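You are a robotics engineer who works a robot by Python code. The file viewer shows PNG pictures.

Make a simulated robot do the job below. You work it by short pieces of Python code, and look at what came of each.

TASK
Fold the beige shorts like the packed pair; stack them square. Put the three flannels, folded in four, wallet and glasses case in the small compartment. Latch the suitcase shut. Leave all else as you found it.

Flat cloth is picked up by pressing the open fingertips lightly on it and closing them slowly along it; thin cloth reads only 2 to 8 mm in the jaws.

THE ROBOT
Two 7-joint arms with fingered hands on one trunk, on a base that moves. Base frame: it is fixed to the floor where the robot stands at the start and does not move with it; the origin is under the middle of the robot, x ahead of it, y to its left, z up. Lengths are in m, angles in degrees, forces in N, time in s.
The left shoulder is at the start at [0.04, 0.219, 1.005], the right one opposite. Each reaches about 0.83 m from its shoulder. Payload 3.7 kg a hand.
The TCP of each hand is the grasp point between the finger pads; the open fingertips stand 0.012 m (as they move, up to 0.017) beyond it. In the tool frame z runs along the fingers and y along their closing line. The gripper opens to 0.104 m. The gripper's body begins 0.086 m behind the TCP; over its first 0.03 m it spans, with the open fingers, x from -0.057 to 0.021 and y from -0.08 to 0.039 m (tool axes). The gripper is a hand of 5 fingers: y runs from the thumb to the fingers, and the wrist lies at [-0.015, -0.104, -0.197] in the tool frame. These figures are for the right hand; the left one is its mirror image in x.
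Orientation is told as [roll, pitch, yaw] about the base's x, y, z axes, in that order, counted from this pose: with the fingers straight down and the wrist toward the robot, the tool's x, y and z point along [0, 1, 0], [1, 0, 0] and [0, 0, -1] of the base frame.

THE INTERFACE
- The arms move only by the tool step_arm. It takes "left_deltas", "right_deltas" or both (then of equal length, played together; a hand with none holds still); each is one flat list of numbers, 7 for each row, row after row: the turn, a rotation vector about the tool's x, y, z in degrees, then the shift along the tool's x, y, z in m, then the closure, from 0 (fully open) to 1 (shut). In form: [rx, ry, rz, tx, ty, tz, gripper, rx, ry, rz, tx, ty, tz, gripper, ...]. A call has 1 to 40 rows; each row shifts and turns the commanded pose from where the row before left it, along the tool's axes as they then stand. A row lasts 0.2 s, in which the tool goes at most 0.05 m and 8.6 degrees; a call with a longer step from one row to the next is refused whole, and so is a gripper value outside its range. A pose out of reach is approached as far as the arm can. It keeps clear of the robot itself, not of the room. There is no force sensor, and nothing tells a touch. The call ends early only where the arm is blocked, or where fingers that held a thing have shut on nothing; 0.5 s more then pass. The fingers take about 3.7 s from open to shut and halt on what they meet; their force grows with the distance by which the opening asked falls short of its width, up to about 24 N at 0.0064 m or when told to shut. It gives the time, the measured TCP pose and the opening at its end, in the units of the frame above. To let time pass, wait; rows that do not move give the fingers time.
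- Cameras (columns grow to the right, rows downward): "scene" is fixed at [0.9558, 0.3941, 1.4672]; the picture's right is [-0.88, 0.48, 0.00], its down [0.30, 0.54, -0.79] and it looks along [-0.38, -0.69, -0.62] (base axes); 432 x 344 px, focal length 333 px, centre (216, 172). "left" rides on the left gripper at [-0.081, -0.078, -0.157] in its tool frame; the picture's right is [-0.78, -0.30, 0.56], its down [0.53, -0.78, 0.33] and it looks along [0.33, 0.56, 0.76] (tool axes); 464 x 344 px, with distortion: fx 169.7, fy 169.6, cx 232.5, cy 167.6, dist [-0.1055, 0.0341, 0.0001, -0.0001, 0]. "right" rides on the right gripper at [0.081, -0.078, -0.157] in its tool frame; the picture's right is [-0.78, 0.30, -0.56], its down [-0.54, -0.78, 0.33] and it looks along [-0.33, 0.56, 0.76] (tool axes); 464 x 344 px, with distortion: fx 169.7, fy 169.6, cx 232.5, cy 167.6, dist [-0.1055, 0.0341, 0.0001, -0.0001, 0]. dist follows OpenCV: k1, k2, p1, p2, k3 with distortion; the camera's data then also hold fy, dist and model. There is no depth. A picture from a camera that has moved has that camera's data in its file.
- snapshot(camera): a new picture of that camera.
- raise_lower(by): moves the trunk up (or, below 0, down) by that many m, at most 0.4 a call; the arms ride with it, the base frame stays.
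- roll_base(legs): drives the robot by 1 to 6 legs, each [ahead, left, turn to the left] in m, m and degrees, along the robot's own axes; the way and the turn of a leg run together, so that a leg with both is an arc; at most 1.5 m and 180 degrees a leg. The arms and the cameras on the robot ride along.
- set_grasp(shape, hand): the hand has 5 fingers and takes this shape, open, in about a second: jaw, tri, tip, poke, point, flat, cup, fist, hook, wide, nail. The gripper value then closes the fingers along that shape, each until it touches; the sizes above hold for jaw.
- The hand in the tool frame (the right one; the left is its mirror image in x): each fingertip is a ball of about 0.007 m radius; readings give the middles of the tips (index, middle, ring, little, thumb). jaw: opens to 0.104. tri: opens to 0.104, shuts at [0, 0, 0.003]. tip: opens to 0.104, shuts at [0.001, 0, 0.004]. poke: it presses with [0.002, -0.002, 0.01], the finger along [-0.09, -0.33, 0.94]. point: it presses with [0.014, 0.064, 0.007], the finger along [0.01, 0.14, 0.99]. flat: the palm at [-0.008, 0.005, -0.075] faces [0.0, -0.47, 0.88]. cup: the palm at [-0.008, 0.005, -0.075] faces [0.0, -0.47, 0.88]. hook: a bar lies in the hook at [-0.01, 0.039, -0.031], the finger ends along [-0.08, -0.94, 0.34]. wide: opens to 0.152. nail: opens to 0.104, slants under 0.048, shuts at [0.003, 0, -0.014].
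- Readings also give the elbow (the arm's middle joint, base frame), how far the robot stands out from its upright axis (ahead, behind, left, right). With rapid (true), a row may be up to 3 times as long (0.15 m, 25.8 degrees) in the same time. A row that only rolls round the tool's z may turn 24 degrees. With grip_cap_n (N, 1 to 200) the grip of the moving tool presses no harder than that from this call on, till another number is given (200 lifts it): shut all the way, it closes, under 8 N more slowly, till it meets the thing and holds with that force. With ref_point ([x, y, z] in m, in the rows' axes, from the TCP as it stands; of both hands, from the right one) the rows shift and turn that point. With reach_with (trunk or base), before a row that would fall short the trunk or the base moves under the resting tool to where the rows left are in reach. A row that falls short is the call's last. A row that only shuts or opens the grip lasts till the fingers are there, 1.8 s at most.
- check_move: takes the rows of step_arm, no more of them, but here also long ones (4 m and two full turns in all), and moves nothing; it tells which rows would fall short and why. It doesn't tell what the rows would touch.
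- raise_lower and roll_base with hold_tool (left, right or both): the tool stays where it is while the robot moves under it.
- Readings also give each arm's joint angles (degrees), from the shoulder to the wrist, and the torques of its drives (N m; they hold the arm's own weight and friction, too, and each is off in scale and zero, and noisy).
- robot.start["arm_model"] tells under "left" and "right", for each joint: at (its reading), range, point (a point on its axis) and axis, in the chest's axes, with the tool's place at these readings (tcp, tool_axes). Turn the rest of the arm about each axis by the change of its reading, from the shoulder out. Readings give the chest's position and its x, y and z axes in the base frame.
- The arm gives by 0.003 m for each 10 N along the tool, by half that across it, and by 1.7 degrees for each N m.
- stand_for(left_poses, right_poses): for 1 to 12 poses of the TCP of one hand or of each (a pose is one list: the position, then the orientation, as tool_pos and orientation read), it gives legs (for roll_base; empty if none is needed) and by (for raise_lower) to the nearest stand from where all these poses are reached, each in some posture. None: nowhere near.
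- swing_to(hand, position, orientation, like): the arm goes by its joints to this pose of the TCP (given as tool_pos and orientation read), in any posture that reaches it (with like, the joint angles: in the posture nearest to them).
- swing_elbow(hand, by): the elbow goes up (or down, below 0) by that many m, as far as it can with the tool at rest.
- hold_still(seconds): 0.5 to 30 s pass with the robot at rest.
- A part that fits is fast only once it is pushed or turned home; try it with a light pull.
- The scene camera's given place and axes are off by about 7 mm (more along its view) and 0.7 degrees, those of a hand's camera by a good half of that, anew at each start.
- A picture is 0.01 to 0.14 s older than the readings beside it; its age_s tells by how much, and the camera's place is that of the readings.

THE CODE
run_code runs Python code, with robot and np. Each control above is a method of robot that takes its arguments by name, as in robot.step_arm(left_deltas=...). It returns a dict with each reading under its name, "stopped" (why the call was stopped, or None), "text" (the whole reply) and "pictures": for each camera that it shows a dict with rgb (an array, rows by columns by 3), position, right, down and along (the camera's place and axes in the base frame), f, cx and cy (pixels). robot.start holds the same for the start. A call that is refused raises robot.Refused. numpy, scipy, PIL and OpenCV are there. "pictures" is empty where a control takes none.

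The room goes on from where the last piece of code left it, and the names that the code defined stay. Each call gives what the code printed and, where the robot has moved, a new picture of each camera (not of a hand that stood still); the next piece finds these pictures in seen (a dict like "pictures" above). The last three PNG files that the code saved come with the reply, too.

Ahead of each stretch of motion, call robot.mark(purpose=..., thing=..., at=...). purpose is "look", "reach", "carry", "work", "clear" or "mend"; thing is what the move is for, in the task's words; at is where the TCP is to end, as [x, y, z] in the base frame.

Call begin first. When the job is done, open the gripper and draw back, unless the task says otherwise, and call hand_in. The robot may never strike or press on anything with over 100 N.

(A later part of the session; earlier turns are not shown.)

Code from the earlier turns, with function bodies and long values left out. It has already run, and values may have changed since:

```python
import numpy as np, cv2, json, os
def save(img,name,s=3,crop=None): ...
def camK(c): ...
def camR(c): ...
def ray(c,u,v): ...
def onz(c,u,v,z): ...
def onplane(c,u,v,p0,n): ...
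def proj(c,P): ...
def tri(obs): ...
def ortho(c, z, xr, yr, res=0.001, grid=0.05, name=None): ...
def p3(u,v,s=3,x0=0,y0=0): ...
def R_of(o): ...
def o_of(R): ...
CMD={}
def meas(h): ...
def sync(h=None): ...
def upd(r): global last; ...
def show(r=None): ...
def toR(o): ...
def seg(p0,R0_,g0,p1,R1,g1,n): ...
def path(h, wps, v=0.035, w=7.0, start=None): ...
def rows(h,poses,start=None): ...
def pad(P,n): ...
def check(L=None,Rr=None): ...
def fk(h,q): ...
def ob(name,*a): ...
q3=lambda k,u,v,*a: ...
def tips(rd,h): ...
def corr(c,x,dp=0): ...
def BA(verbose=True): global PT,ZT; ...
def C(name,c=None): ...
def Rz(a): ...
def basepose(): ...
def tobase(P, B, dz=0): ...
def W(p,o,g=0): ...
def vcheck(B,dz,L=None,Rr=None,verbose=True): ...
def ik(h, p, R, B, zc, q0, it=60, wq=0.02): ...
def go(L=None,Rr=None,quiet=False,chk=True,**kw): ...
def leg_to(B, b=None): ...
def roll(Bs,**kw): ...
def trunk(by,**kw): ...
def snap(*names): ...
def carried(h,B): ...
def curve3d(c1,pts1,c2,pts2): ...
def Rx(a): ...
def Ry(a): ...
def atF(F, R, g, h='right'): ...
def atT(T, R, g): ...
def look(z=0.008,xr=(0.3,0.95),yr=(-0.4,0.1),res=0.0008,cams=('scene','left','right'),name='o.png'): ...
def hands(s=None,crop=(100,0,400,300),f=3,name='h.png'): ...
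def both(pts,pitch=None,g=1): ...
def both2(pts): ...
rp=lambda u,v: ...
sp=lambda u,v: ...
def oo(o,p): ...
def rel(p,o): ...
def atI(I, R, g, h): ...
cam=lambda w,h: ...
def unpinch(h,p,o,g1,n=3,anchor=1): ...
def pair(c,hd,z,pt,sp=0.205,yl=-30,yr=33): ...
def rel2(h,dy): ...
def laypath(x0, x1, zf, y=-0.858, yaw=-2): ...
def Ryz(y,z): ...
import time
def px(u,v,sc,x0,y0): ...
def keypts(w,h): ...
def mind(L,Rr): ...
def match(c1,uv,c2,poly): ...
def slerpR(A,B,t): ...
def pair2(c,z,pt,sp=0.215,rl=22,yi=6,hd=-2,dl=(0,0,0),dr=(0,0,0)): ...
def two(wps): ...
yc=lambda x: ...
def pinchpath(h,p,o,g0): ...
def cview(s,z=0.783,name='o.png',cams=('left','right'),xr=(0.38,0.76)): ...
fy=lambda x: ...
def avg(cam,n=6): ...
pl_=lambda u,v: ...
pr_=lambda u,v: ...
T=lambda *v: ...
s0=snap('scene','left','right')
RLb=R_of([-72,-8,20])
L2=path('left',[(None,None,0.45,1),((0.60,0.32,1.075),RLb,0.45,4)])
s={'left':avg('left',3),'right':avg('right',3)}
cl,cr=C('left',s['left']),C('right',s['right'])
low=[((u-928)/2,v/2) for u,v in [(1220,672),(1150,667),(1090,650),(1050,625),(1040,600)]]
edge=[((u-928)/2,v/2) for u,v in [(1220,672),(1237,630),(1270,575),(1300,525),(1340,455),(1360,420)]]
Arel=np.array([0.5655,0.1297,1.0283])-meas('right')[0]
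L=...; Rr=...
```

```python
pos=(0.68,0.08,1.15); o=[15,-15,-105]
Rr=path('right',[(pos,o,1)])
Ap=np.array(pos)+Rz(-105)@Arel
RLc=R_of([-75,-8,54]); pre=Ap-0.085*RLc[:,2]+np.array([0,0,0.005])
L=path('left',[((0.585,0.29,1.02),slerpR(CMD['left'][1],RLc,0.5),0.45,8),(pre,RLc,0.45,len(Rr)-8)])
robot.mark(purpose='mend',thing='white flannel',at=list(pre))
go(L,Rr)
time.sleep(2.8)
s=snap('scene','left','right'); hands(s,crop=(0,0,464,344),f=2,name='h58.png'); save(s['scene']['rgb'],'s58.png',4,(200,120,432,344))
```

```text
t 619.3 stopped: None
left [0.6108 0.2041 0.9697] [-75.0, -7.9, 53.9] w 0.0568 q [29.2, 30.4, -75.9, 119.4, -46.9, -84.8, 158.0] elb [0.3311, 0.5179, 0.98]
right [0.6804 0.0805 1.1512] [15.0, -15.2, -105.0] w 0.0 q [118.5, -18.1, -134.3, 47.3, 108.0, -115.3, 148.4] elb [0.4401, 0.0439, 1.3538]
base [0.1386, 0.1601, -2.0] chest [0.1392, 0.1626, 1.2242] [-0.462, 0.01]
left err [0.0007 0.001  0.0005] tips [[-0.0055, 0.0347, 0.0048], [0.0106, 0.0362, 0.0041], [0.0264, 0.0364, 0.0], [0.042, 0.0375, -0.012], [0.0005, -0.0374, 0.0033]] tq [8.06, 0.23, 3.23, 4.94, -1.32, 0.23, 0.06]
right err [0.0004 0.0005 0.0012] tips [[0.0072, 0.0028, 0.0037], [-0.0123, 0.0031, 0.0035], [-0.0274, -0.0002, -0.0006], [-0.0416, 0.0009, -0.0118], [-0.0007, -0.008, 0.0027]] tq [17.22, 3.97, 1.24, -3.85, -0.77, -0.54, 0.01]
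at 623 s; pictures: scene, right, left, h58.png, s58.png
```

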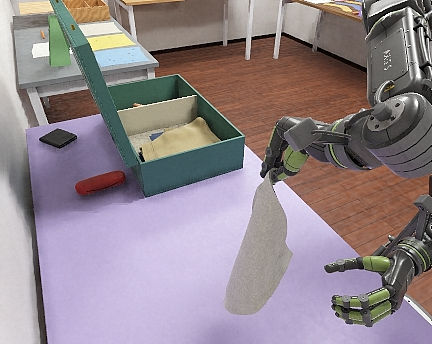

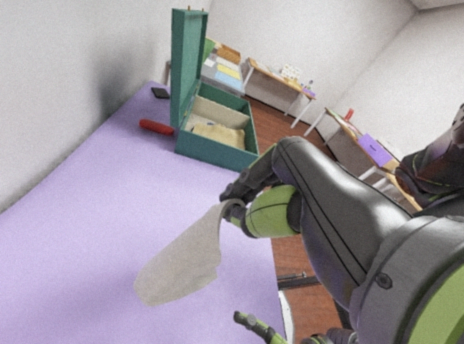

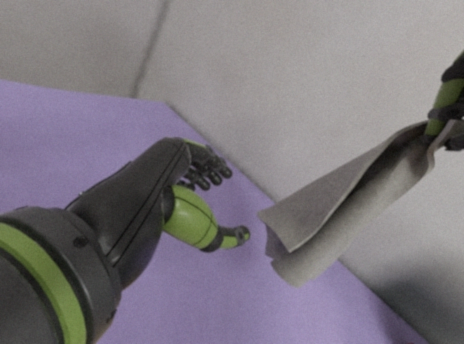

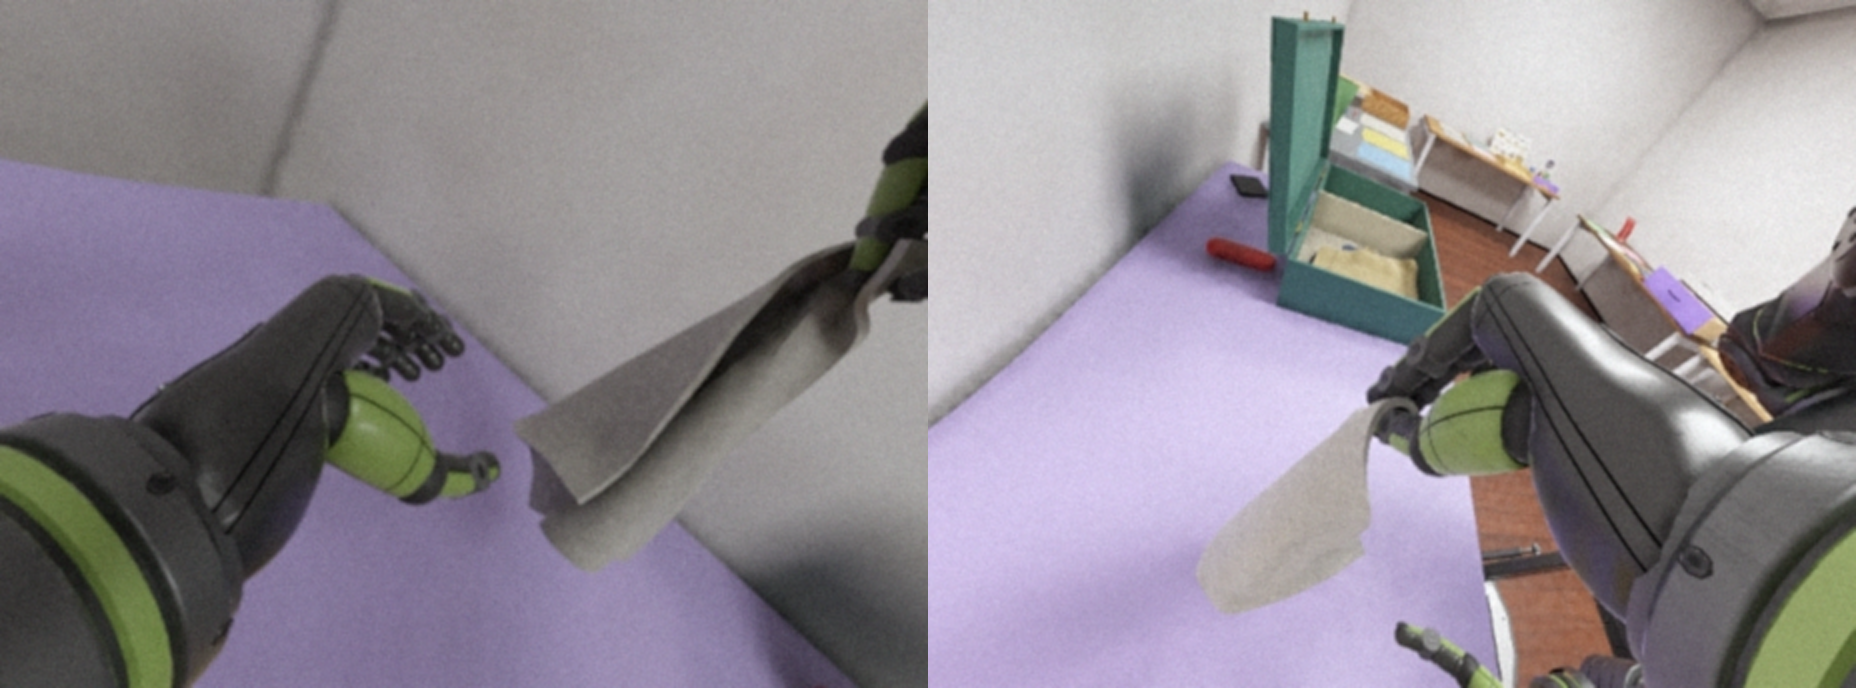

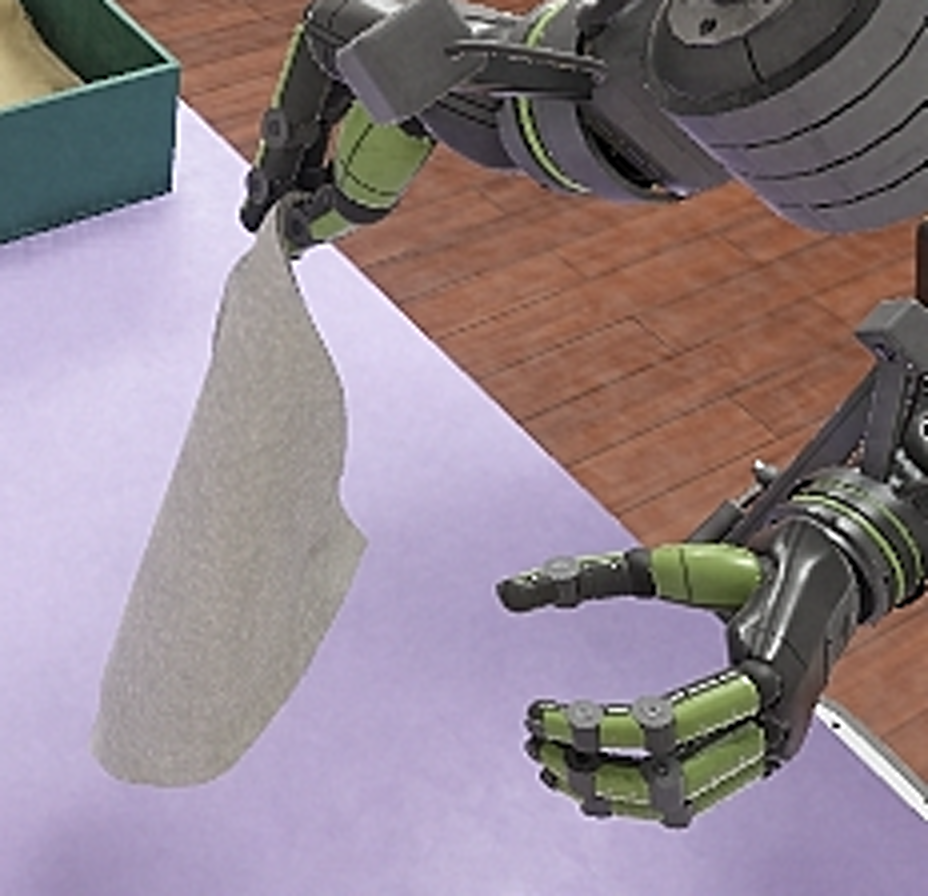

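```python
time.sleep(2)
s={'left':avg('left',2),'right':avg('right',2),'scene':avg('scene',2)}
cl,cr,cs=C('left',s['left']),C('right',s['right']),C('scene',s['scene']); p,R=meas('left')
save(s['left']['rgb'],'l59.png',8,(240,170,370,300)); save(s['right']['rgb'],'r59.png',8,(120,200,250,320)); save(s['scene']['rgb'],'s59.png',8,(210,200,320,325))
X,e=tri([(cl,580/2,503/2),(cr,(1365-928)/2,550/2),(cs,*px(367,543,4,200,120))]); print(X,e,R.T@(X-p))
```

```text
[0.6244 0.1104 0.9582] [0.0024, 0.0018, 0.0008] [-0.0151 -0.0687  0.0645]
at 626 s; pictures: l59.png, r59.png, s59.png
```

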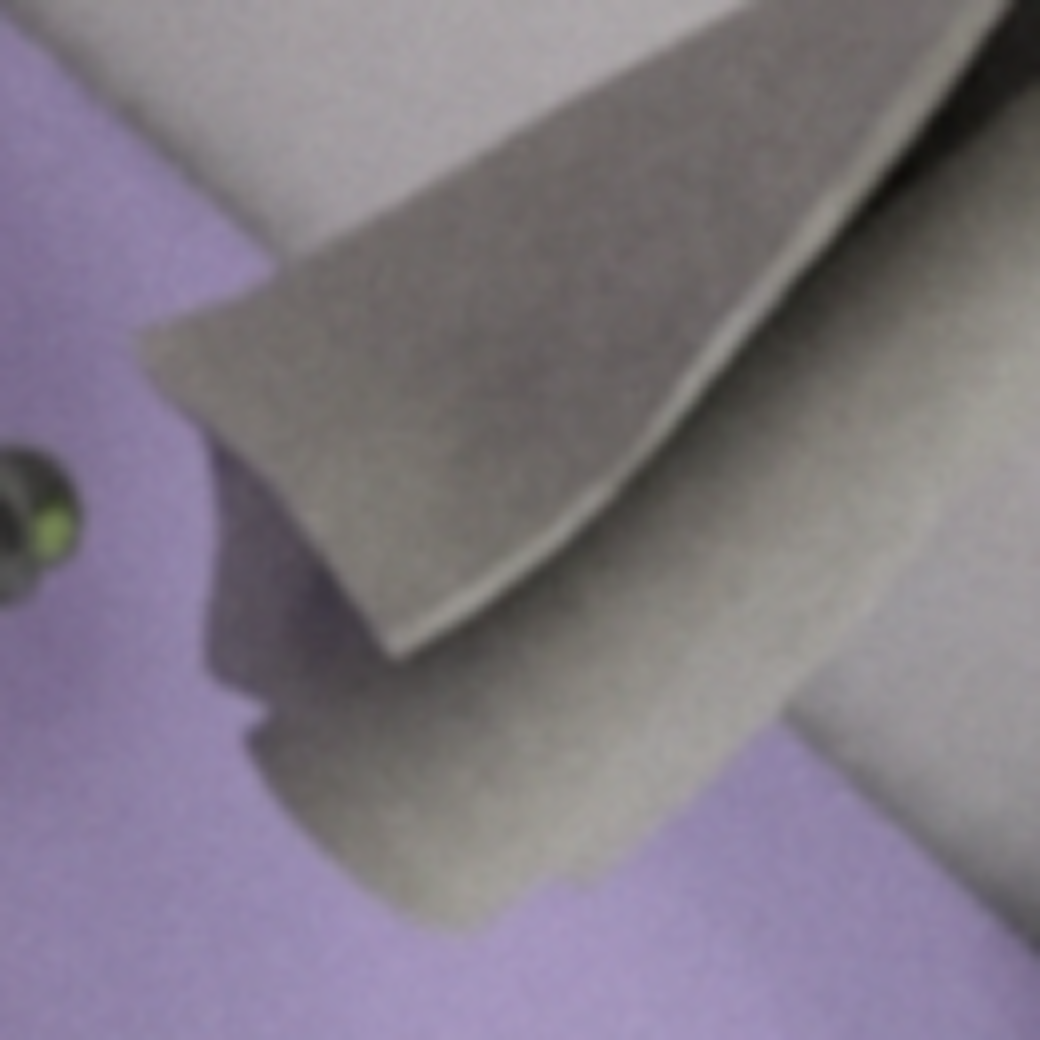

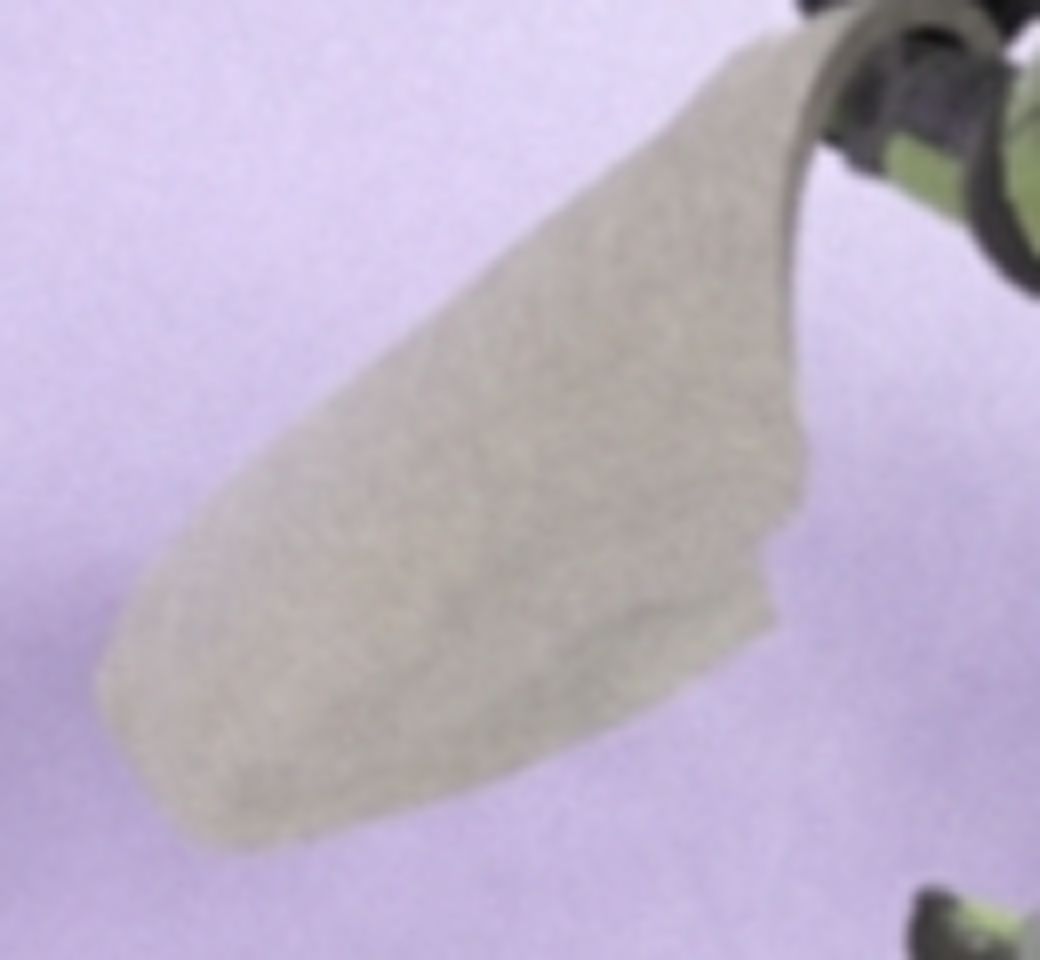

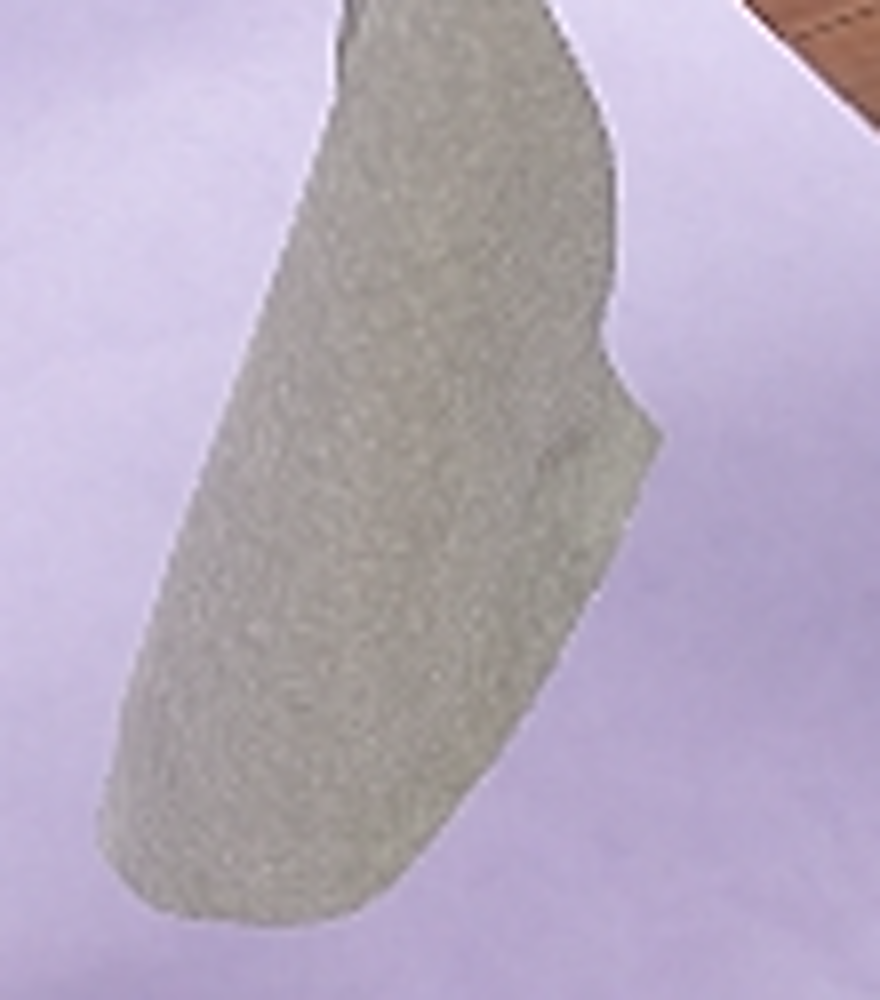

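```python
pl_=lambda u,v:px(u,v,8,240,170); pr_=lambda u,v:px(u,v,8,120,200); ps_=lambda u,v:px(u,v,8,210,200)
A,e=tri([(cl,*pl_(397,658)),(cr,*pr_(778,625)),(cs,*ps_(663,435))]); print(A,e)
low=[pr_(u,v) for u,v in [(778,625),(650,712),(500,778),(370,820),(240,853)]]
for uv in [(340,575),(270,490),(200,420),(140,345)]: print('low',match(cl,pl_(*uv),cr,low))
up=[ps_(u,v) for u,v in [(663,435),(603,335),(615,200),(590,90),(545,0)]]
for uv in [(480,605),(560,545),(650,440),(750,310)]: print('up',match(cl,pl_(*uv),cs,up))
for yw,rl in [(70,-75),(80,-75),(90,-75),(100,-70)]:
    RL=R_of([rl,-8,yw]); L=path('left',[(A-0.05*RL[:,2],RL,0.5),(A+0.03*RL[:,2],RL,0.6)])
    print(yw,robot.check_move(left_deltas=rows('left',L))['text'].split('left fingertips')[0][:200])
```

```text
[0.6242 0.1121 0.9587] [0.0034, 0.0058, 0.0028]
low (array([0.632 , 0.1198, 0.9568]), 0.0001)
low (array([0.6489, 0.131 , 0.9489]), 0.0)
low (array([0.6714, 0.1414, 0.9354]), 0.0001)
low (array([0.7044, 0.1526, 0.9181]), 0.0)
up (array([0.6278, 0.1057, 0.9721]), 0.0001)
up (array([0.6341, 0.103 , 0.9849]), 0.0)
up (array([0.6424, 0.1036, 1.0034]), 0.0001)
up (array([0.6482, 0.1072, 1.0262]), 0.0001)
70 every row is in reach

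80 every row is in reach

90 left hand would fall short: row 6 (row 6: the arm would meet the robot's body; short by 0.017 m and 6.0 degrees; no clear posture reaches the last pose from here; it does with the base -0.071 m ahead 
100 left hand would fall short: row 6, 7 (row 6: the arm would meet the robot's body; short by 0.015 m and 7.0 degrees; no clear posture reaches the last pose from here; it does with the base -0.071 m ahe
at 626 s; pictures: scene
```

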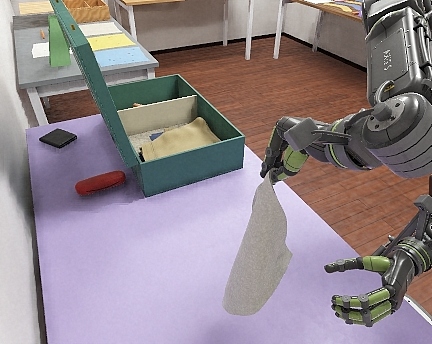

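```python
RLd=R_of([-76,-20,80])
tg=np.array([0.6465,0.1175,0.9715])-0.002*RLd[:,0]
L=path('left',[((0.592,0.16,0.98),slerpR(CMD['left'][1],RLd,0.6),0.5,3),(tg-0.06*RLd[:,2]-0.007*RLd[:,1],RLd,0.6,3),(tg-0.004*RLd[:,1],RLd,0.62,4),(tg,RLd,0.85,1),(tg,RLd,1.0,1),(tg,RLd,1.0,1)])
robot.mark(purpose='mend',thing='white flannel',at=list(tg))
go(L)
s=snap('scene','left','right'); hands(s,crop=(0,0,464,344),f=2,name='h60.png'); save(s['scene']['rgb'],'s60.png',6,(200,170,370,330)); save(s['left']['rgb'],'l60.png',7,(190,130,340,280))
print(np.linalg.norm(meas('left')[0]-meas('right')[0]))
```

```text
t 631.3 stopped: None
left [0.6473 0.1171 0.9739] [-76.0, -19.9, 79.9] w 0.0 q [35.6, -4.3, -77.8, 81.2, -58.7, -108.4, 152.1] elb [0.369, 0.33, 0.9712]
right [0.6804 0.0795 1.1512] [15.0, -15.2, -105.0] w 0.0 q [118.6, -18.2, -134.2, 47.3, 108.1, -115.4, 148.4] elb [0.4401, 0.0439, 1.3538]
base [0.1386, 0.1601, -2.0] chest [0.1395, 0.1615, 1.2236] [-0.462, 0.01]
left err [0.0004 0.0003 0.0006] tips [[-0.0055, 0.0028, 0.0036], [0.0104, 0.0031, 0.0049], [0.027, -0.0005, -0.0004], [0.0433, 0.002, -0.0119], [0.0003, -0.0097, 0.0043]] tq [10.42, -5.19, 2.72, 4.9, -1.1, 0.22, 0.04]
0.1842407663900691
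at 632 s; pictures: scene, left, h60.png, s60.png, l60.png
```

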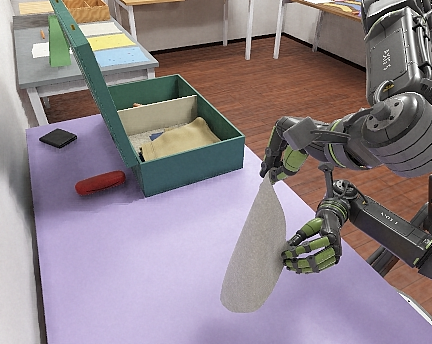

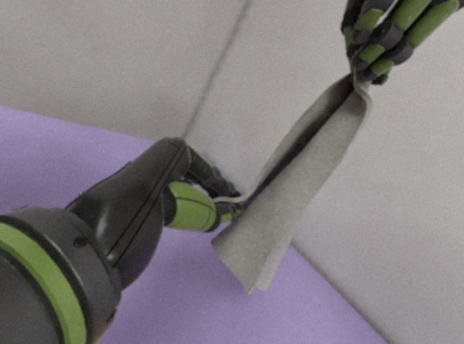

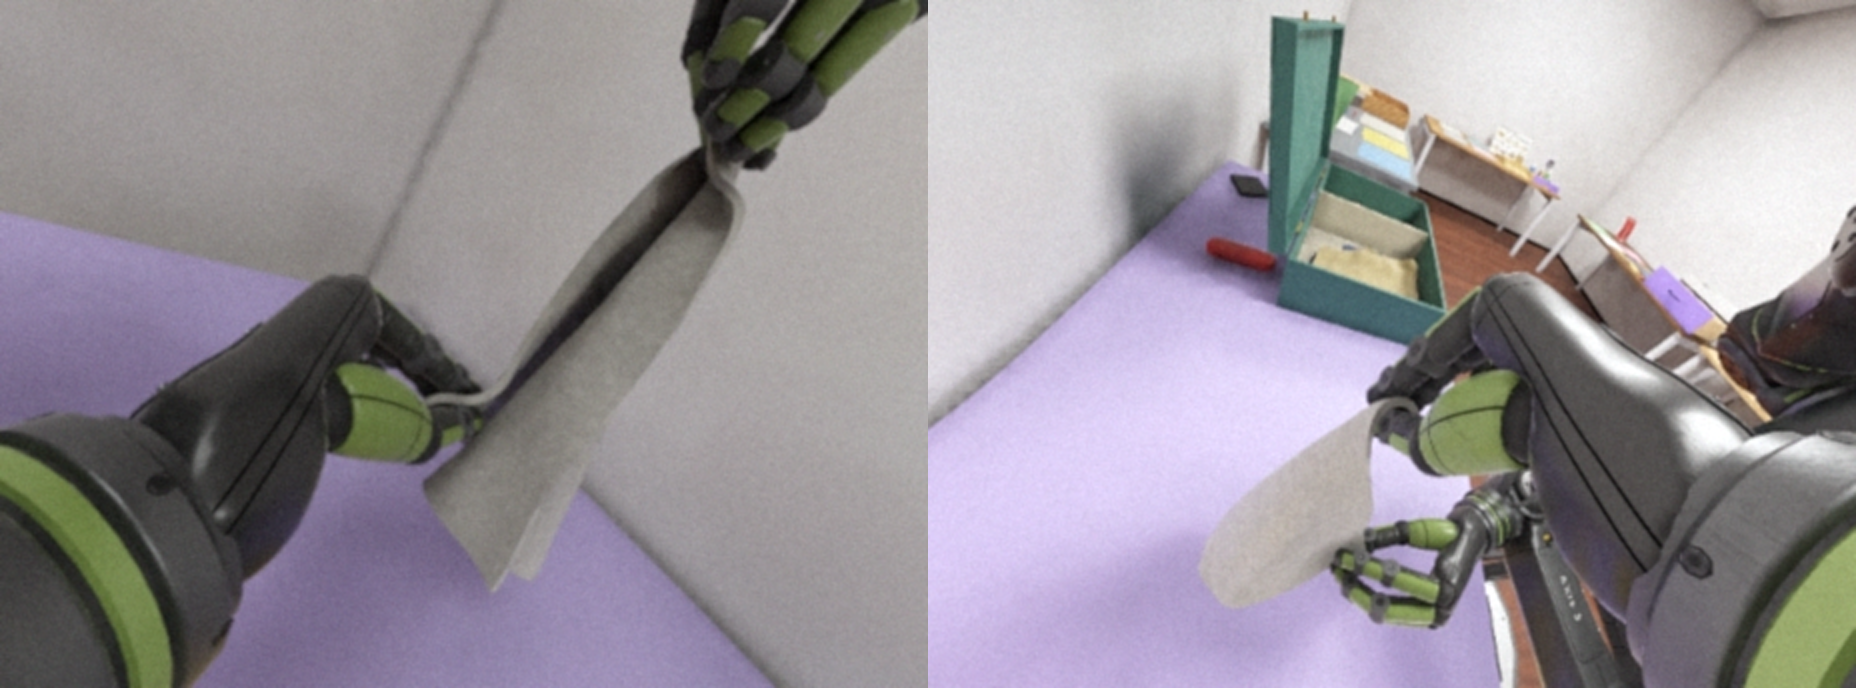

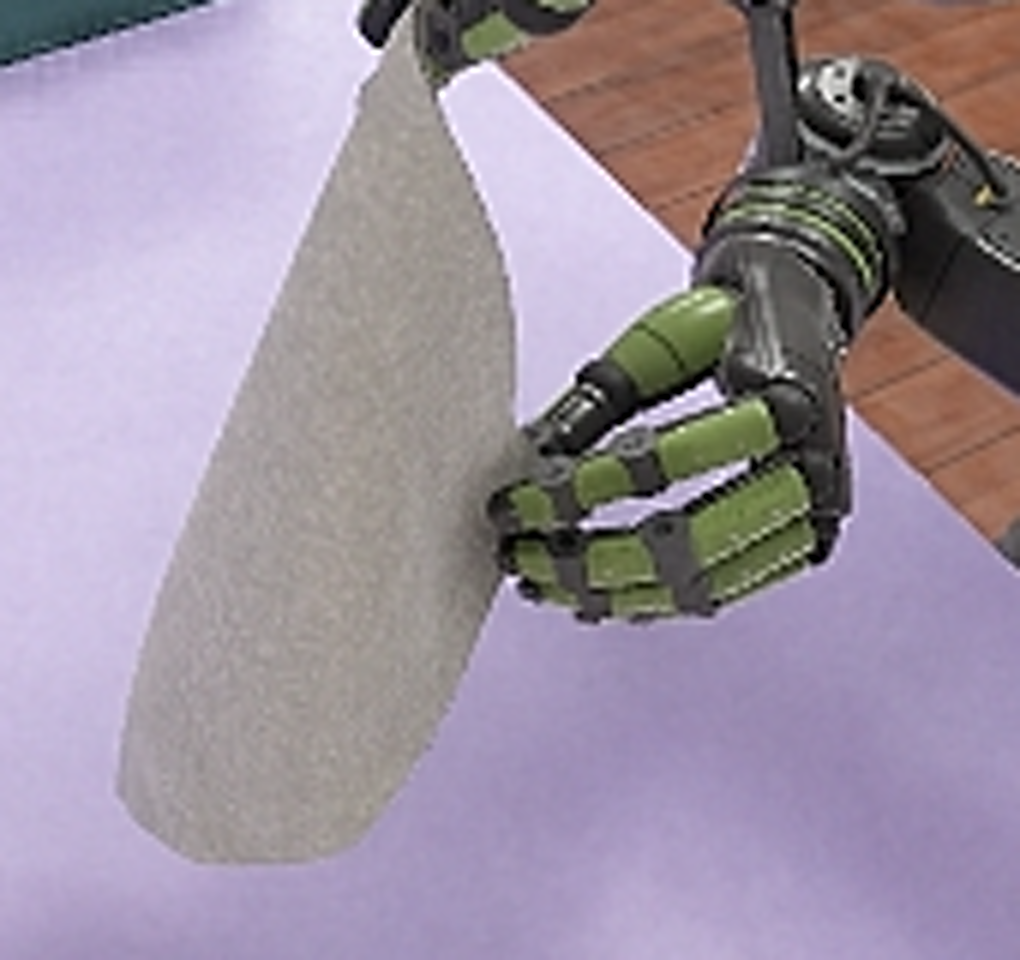

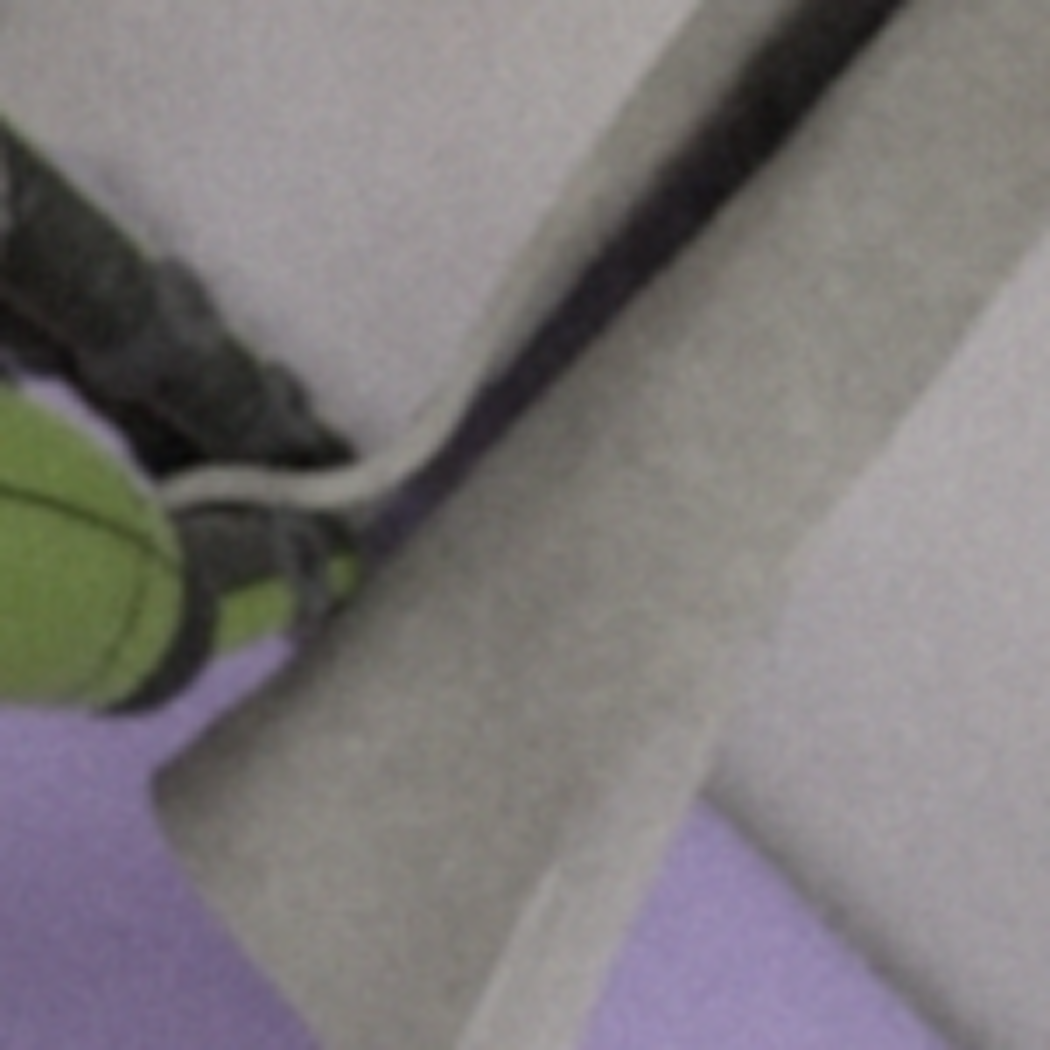

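```python
(pl,Rl),(pr,Rr_)=pair2((0.54,0.15),1.07,-4,sp=0.188)
Rl0,Rr0=CMD['left'][1],CMD['right'][1]
L=path('left',[((0.615,0.185,1.01),slerpR(Rl0,Rl,0.35),1,6),((0.575,0.23,1.045),slerpR(Rl0,Rl,0.7),1,6),(pl,Rl,1,5)])
Rr=path('right',[((0.645,0.06,1.135),slerpR(Rr0,Rr_,0.4),1,6),((0.59,0.052,1.10),slerpR(Rr0,Rr_,0.75),1,6),(pr,Rr_,1,5)])
print(mind(L,Rr))
robot.mark(purpose='work',thing='white flannel',at=list(pl))
go(L,Rr)
time.sleep(2)
s=snap('scene','left','right'); hands(s,crop=(0,0,464,344),f=2,name='h61.png'); save(s['scene']['rgb'],'s61.png',4,(230,120,432,344))
```

```text
[(0.194, 0.179), (0.189, 0.176), (0.187, 0.174), (0.187, 0.174), (0.181, 0.176), (0.179, 0.179), (0.174, 0.178), (0.165, 0.177), (0.163, 0.178), (0.157, 0.18), (0.147, 0.183), (0.144, 0.187), (0.141, 0.186), (0.143, 0.185), (0.149, 0.185), (0.159, 0.186), (0.172, 0.188)]
t 637.0 stopped: None
left [0.5428 0.2453 1.0706] [-21.6, -4.0, -8.0] w 0.0 q [61.4, 52.6, -53.5, 138.1, 54.4, -79.5, 76.9] elb [0.3781, 0.615, 1.1371]
right [0.5364 0.0566 1.0702] [21.2, -4.1, 3.7] w 0.0 q [123.1, 51.8, -122.6, 138.2, 53.1, -48.8, 104.4] elb [0.342, -0.304, 1.3299]
base [0.1386, 0.1601, -2.0] chest [0.1385, 0.1613, 1.2242] [-0.462, 0.01]
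left err [-0.0005  0.0014  0.0006] tips [[-0.0055, 0.0028, 0.0036], [0.0107, 0.0018, 0.0044], [0.027, -0.0005, -0.0004], [0.0433, 0.002, -0.0119], [-0.0004, -0.0102, 0.0034]] tq [10.23, 2.03, 5.08, 0.27, -0.67, 0.7, 0.12]
right err [-0.0003  0.0005  0.0002] tips [[0.0072, 0.0028, 0.0037], [-0.0124, 0.0025, 0.0041], [-0.0274, -0.0002, -0.0006], [-0.0416, 0.0009, -0.0118], [-0.0006, -0.0096, 0.0031]] tq [10.92, -2.81, 4.79, -1.11, -0.72, 0.28, 0.05]
at 640 s; pictures: scene, right, left, h61.png, s61.png
```

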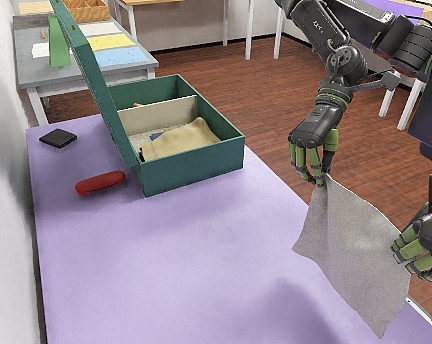

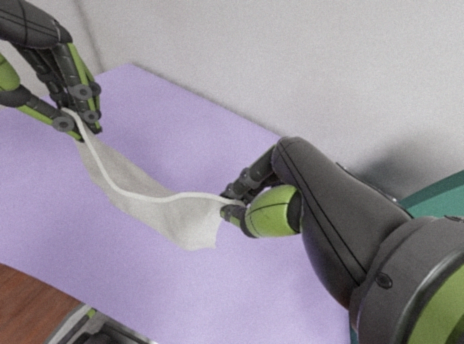

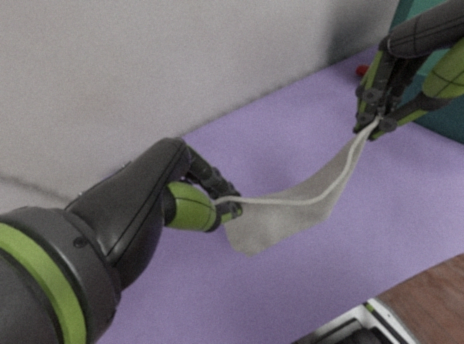

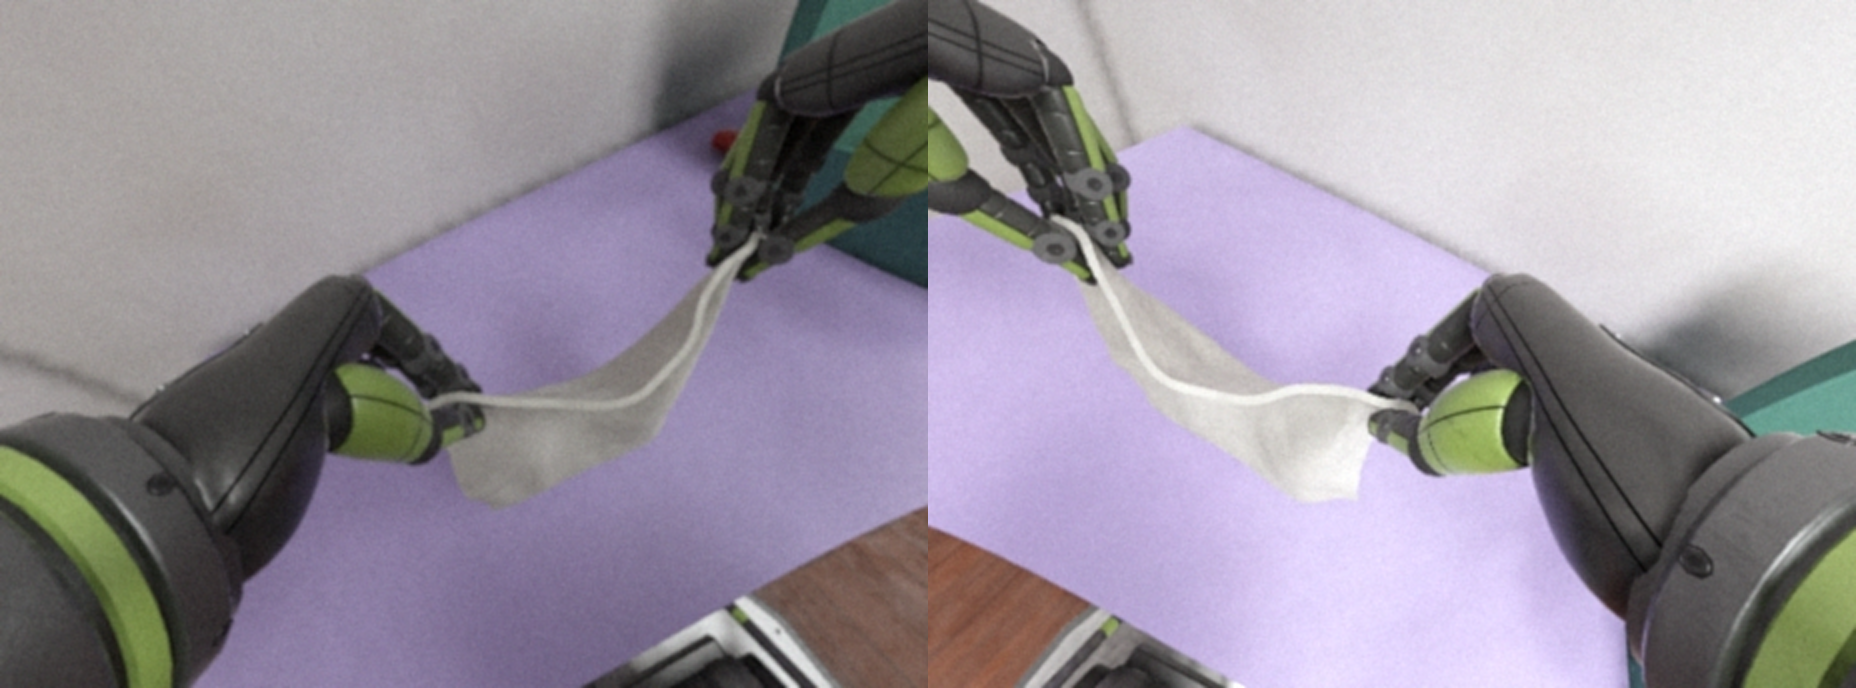

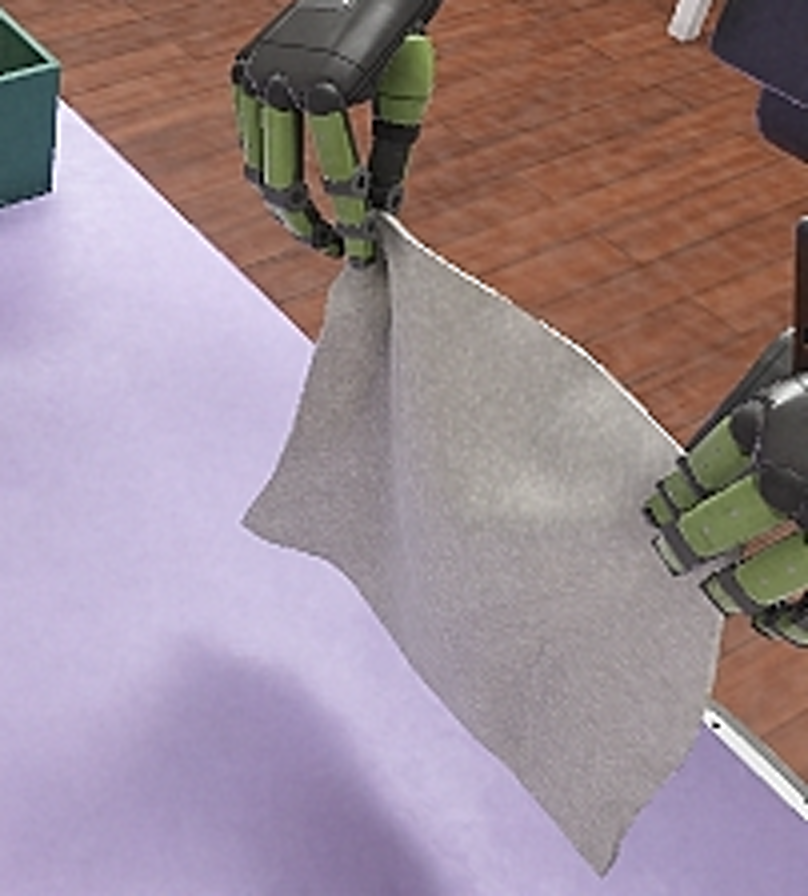

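```python
cl,cr,cs=C('left',s['left']),C('right',s['right']),C('scene',s['scene'])
print('br',tri([(cs,*px(243,523,4,230,120)),(cr,(1357-928)/2,498/2)]))
print('tl',tri([(cl,432/2,403/2),(cr,(1052-928)/2,215/2)]),'tr',tri([(cl,762/2,232/2),(cr,(1418-928)/2,410/2)]))
yc=lambda x:0.15-0.035*(x-0.535)
wps=[(pair2((x,yc(x)),z,pt,sp=0.209),1,n) for x,z,pt,n in [(0.55,1.012,-3,4),(0.59,0.972,0,2),(0.635,0.935,2,2),(0.68,0.90,3,2),(0.708,0.885,3,1)]]
L,Rr=two(wps)
robot.mark(purpose='work',thing='white flannel',at=list(L[-1][0]))
go(L,Rr)
s=look(z=0.002,xr=(0.45,0.80),yr=(-0.05,0.35),res=0.0007,name='o62.png'); hands(s,crop=(0,0,464,344),f=2,name='h62.png')
```

```text
br (array([0.5368, 0.0317, 0.8329]), [0.0023, 0.0023])
tl (array([0.5324, 0.2576, 1.0977]), [0.0005, 0.0005]) tr (array([0.5337, 0.0453, 1.0805]), [0.0012, 0.0012])
t 643.5 stopped: None
left [0.7117 0.249  0.8856] [-22.4, 2.8, -7.9] w 0.0 q [54.0, 36.9, -64.3, 87.3, 54.0, -51.2, 48.5] elb [0.4081, 0.5469, 1.075]
right [0.7048 0.0399 0.8848] [22.1, 2.8, 4.0] w 0.0 q [91.4, 34.4, -122.1, 87.2, 62.9, -23.1, 77.8] elb [0.4339, -0.233, 1.2199]
base [0.1386, 0.1601, -2.0] chest [0.1401, 0.1614, 1.2233] [-0.462, 0.01]
left err [0.0001 0.0006 0.0006] tips [[-0.0055, 0.0028, 0.0036], [0.0107, 0.0018, 0.0044], [0.027, -0.0005, -0.0004], [0.0433, 0.002, -0.0119], [-0.0004, -0.0102, 0.0034]] tq [13.59, 1.78, 5.68, 3.02, -0.26, 0.83, 0.07]
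right err [ 0.0004  0.0004 -0.0002] tips [[0.0072, 0.0028, 0.0037], [-0.0124, 0.0025, 0.0041], [-0.0274, -0.0002, -0.0006], [-0.0416, 0.0009, -0.0118], [-0.0006, -0.0096, 0.0031]] tq [16.22, 0.44, 5.44, -0.44, -0.33, 0.55, 0.03]
at 644 s; pictures: scene, right, left, o62.png, h62.png
```

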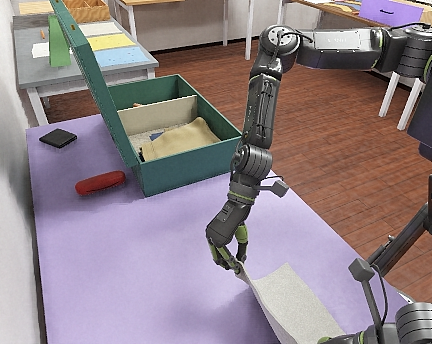

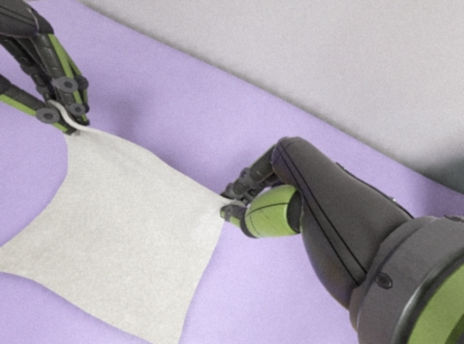

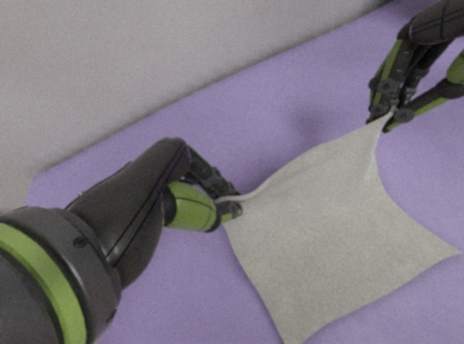

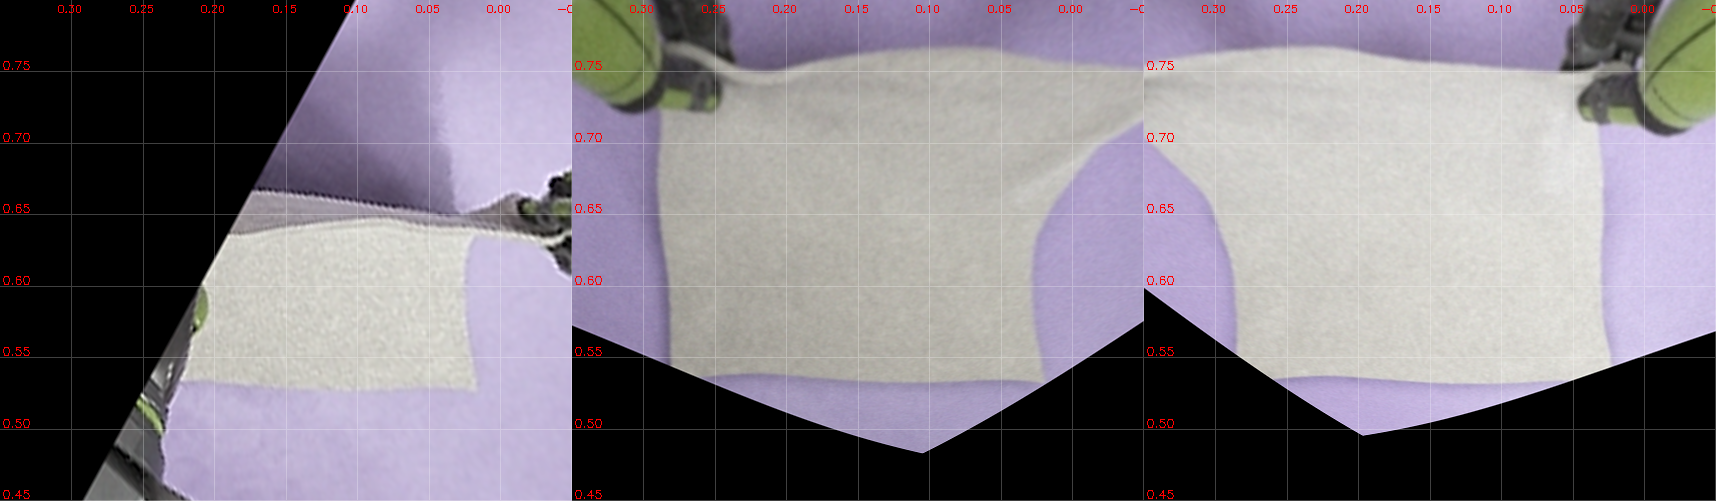

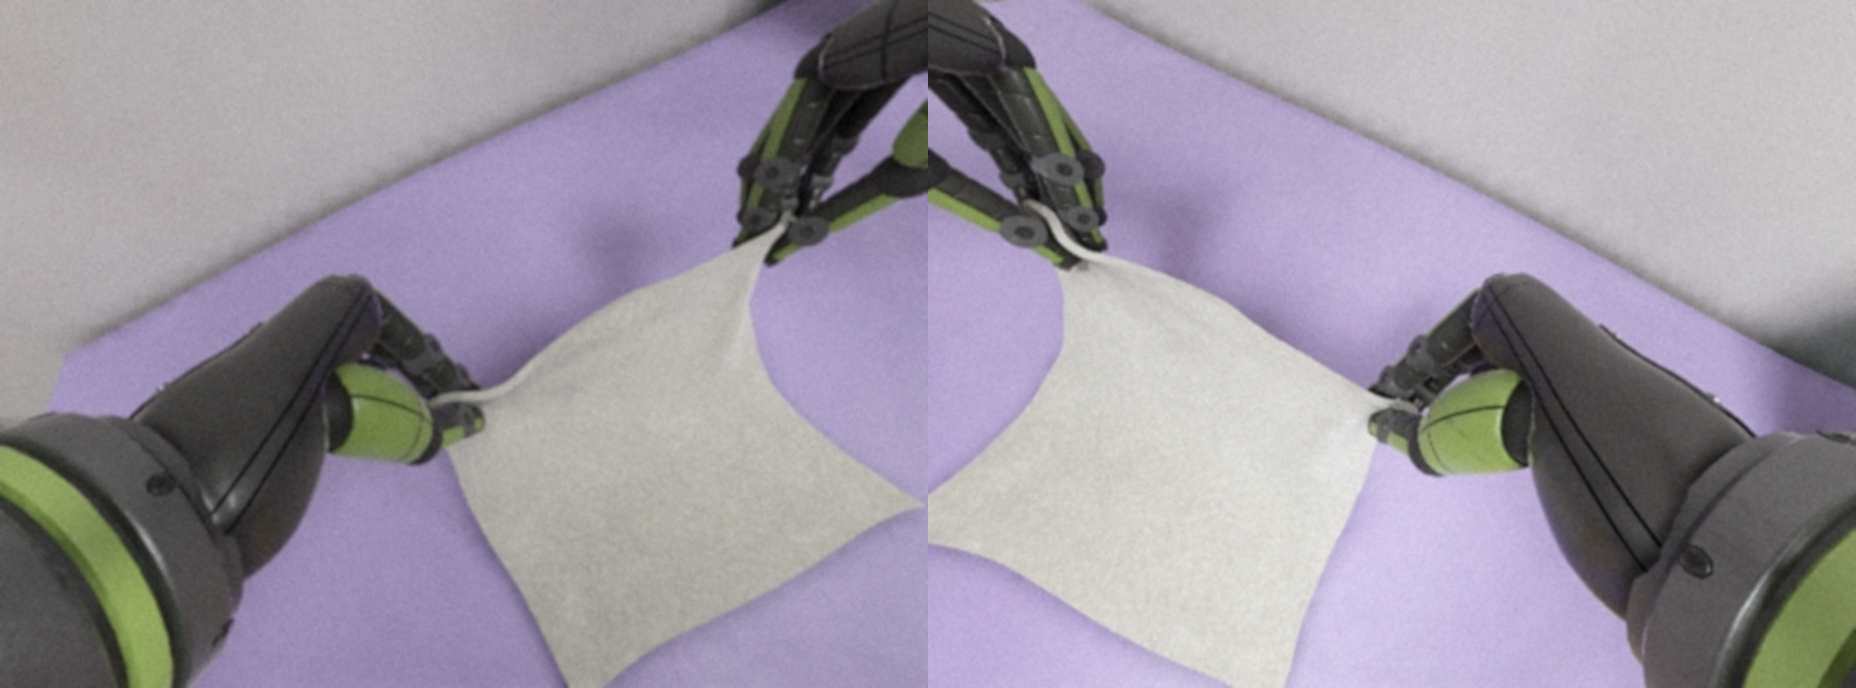

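```python
yc=lambda x:0.148-0.01*(x-0.55)
kw=dict(hd=-1.5,dl=(0.003,0,-0.003),dr=(-0.003,0,0.001))
wps=[(pair2((x,yc(x)),z,pt,sp=sp,**kw),1,n) for x,z,pt,sp,n in [(0.66,0.89,-2,0.215,2),(0.623,0.881,-12,0.218,2),(0.591,0.860,-22,0.22,2),(0.570,0.833,-31,0.22,2),(0.561,0.809,-37,0.22,1),(0.559,0.80,-40,0.22,1)]]
L,Rr=two(wps)
robot.mark(purpose='work',thing='white flannel',at=list(L[-1][0]))
go(L,Rr)
s=look(z=0.006,xr=(0.45,0.80),yr=(-0.05,0.35),res=0.0007,name='o63.png'); hands(s,crop=(0,0,464,344),f=2,name='h63.png')
```

```text
t 647.5 stopped: None
left [0.5638 0.2581 0.7977] [-17.0, -39.7, -9.4] w 0.0 q [-11.3, 30.0, -31.8, 105.2, -66.3, -14.1, 101.0] elb [0.15, 0.5302, 0.9469]
right [0.5533 0.0387 0.8018] [16.7, -39.7, 6.3] w 0.0 q [38.0, 48.1, -101.3, 106.4, -62.3, -55.8, 133.0] elb [0.297, -0.286, 1.044]
base [0.1386, 0.1601, -2.0] chest [0.1369, 0.1609, 1.224] [-0.462, 0.01]
left err [-0.0011  0.0002  0.0007] tips [[-0.0055, 0.0028, 0.0036], [0.0103, 0.0022, 0.0042], [0.027, -0.0005, -0.0004], [0.0433, 0.002, -0.0119], [-0.0004, -0.0102, 0.0034]] tq [3.74, 3.68, 2.41, 5.99, -0.33, -0.21, 0.01]
right err [0.0002 0.0008 0.0008] tips [[0.0075, 0.0041, 0.0044], [-0.0124, 0.0025, 0.0041], [-0.0274, -0.0002, -0.0006], [-0.0416, 0.0009, -0.0118], [-0.0003, -0.0082, 0.0029]] tq [9.17, 5.0, 3.64, 3.96, -0.76, -0.54, -0.05]
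at 648 s; pictures: scene, right, left, o63.png, h63.png
```

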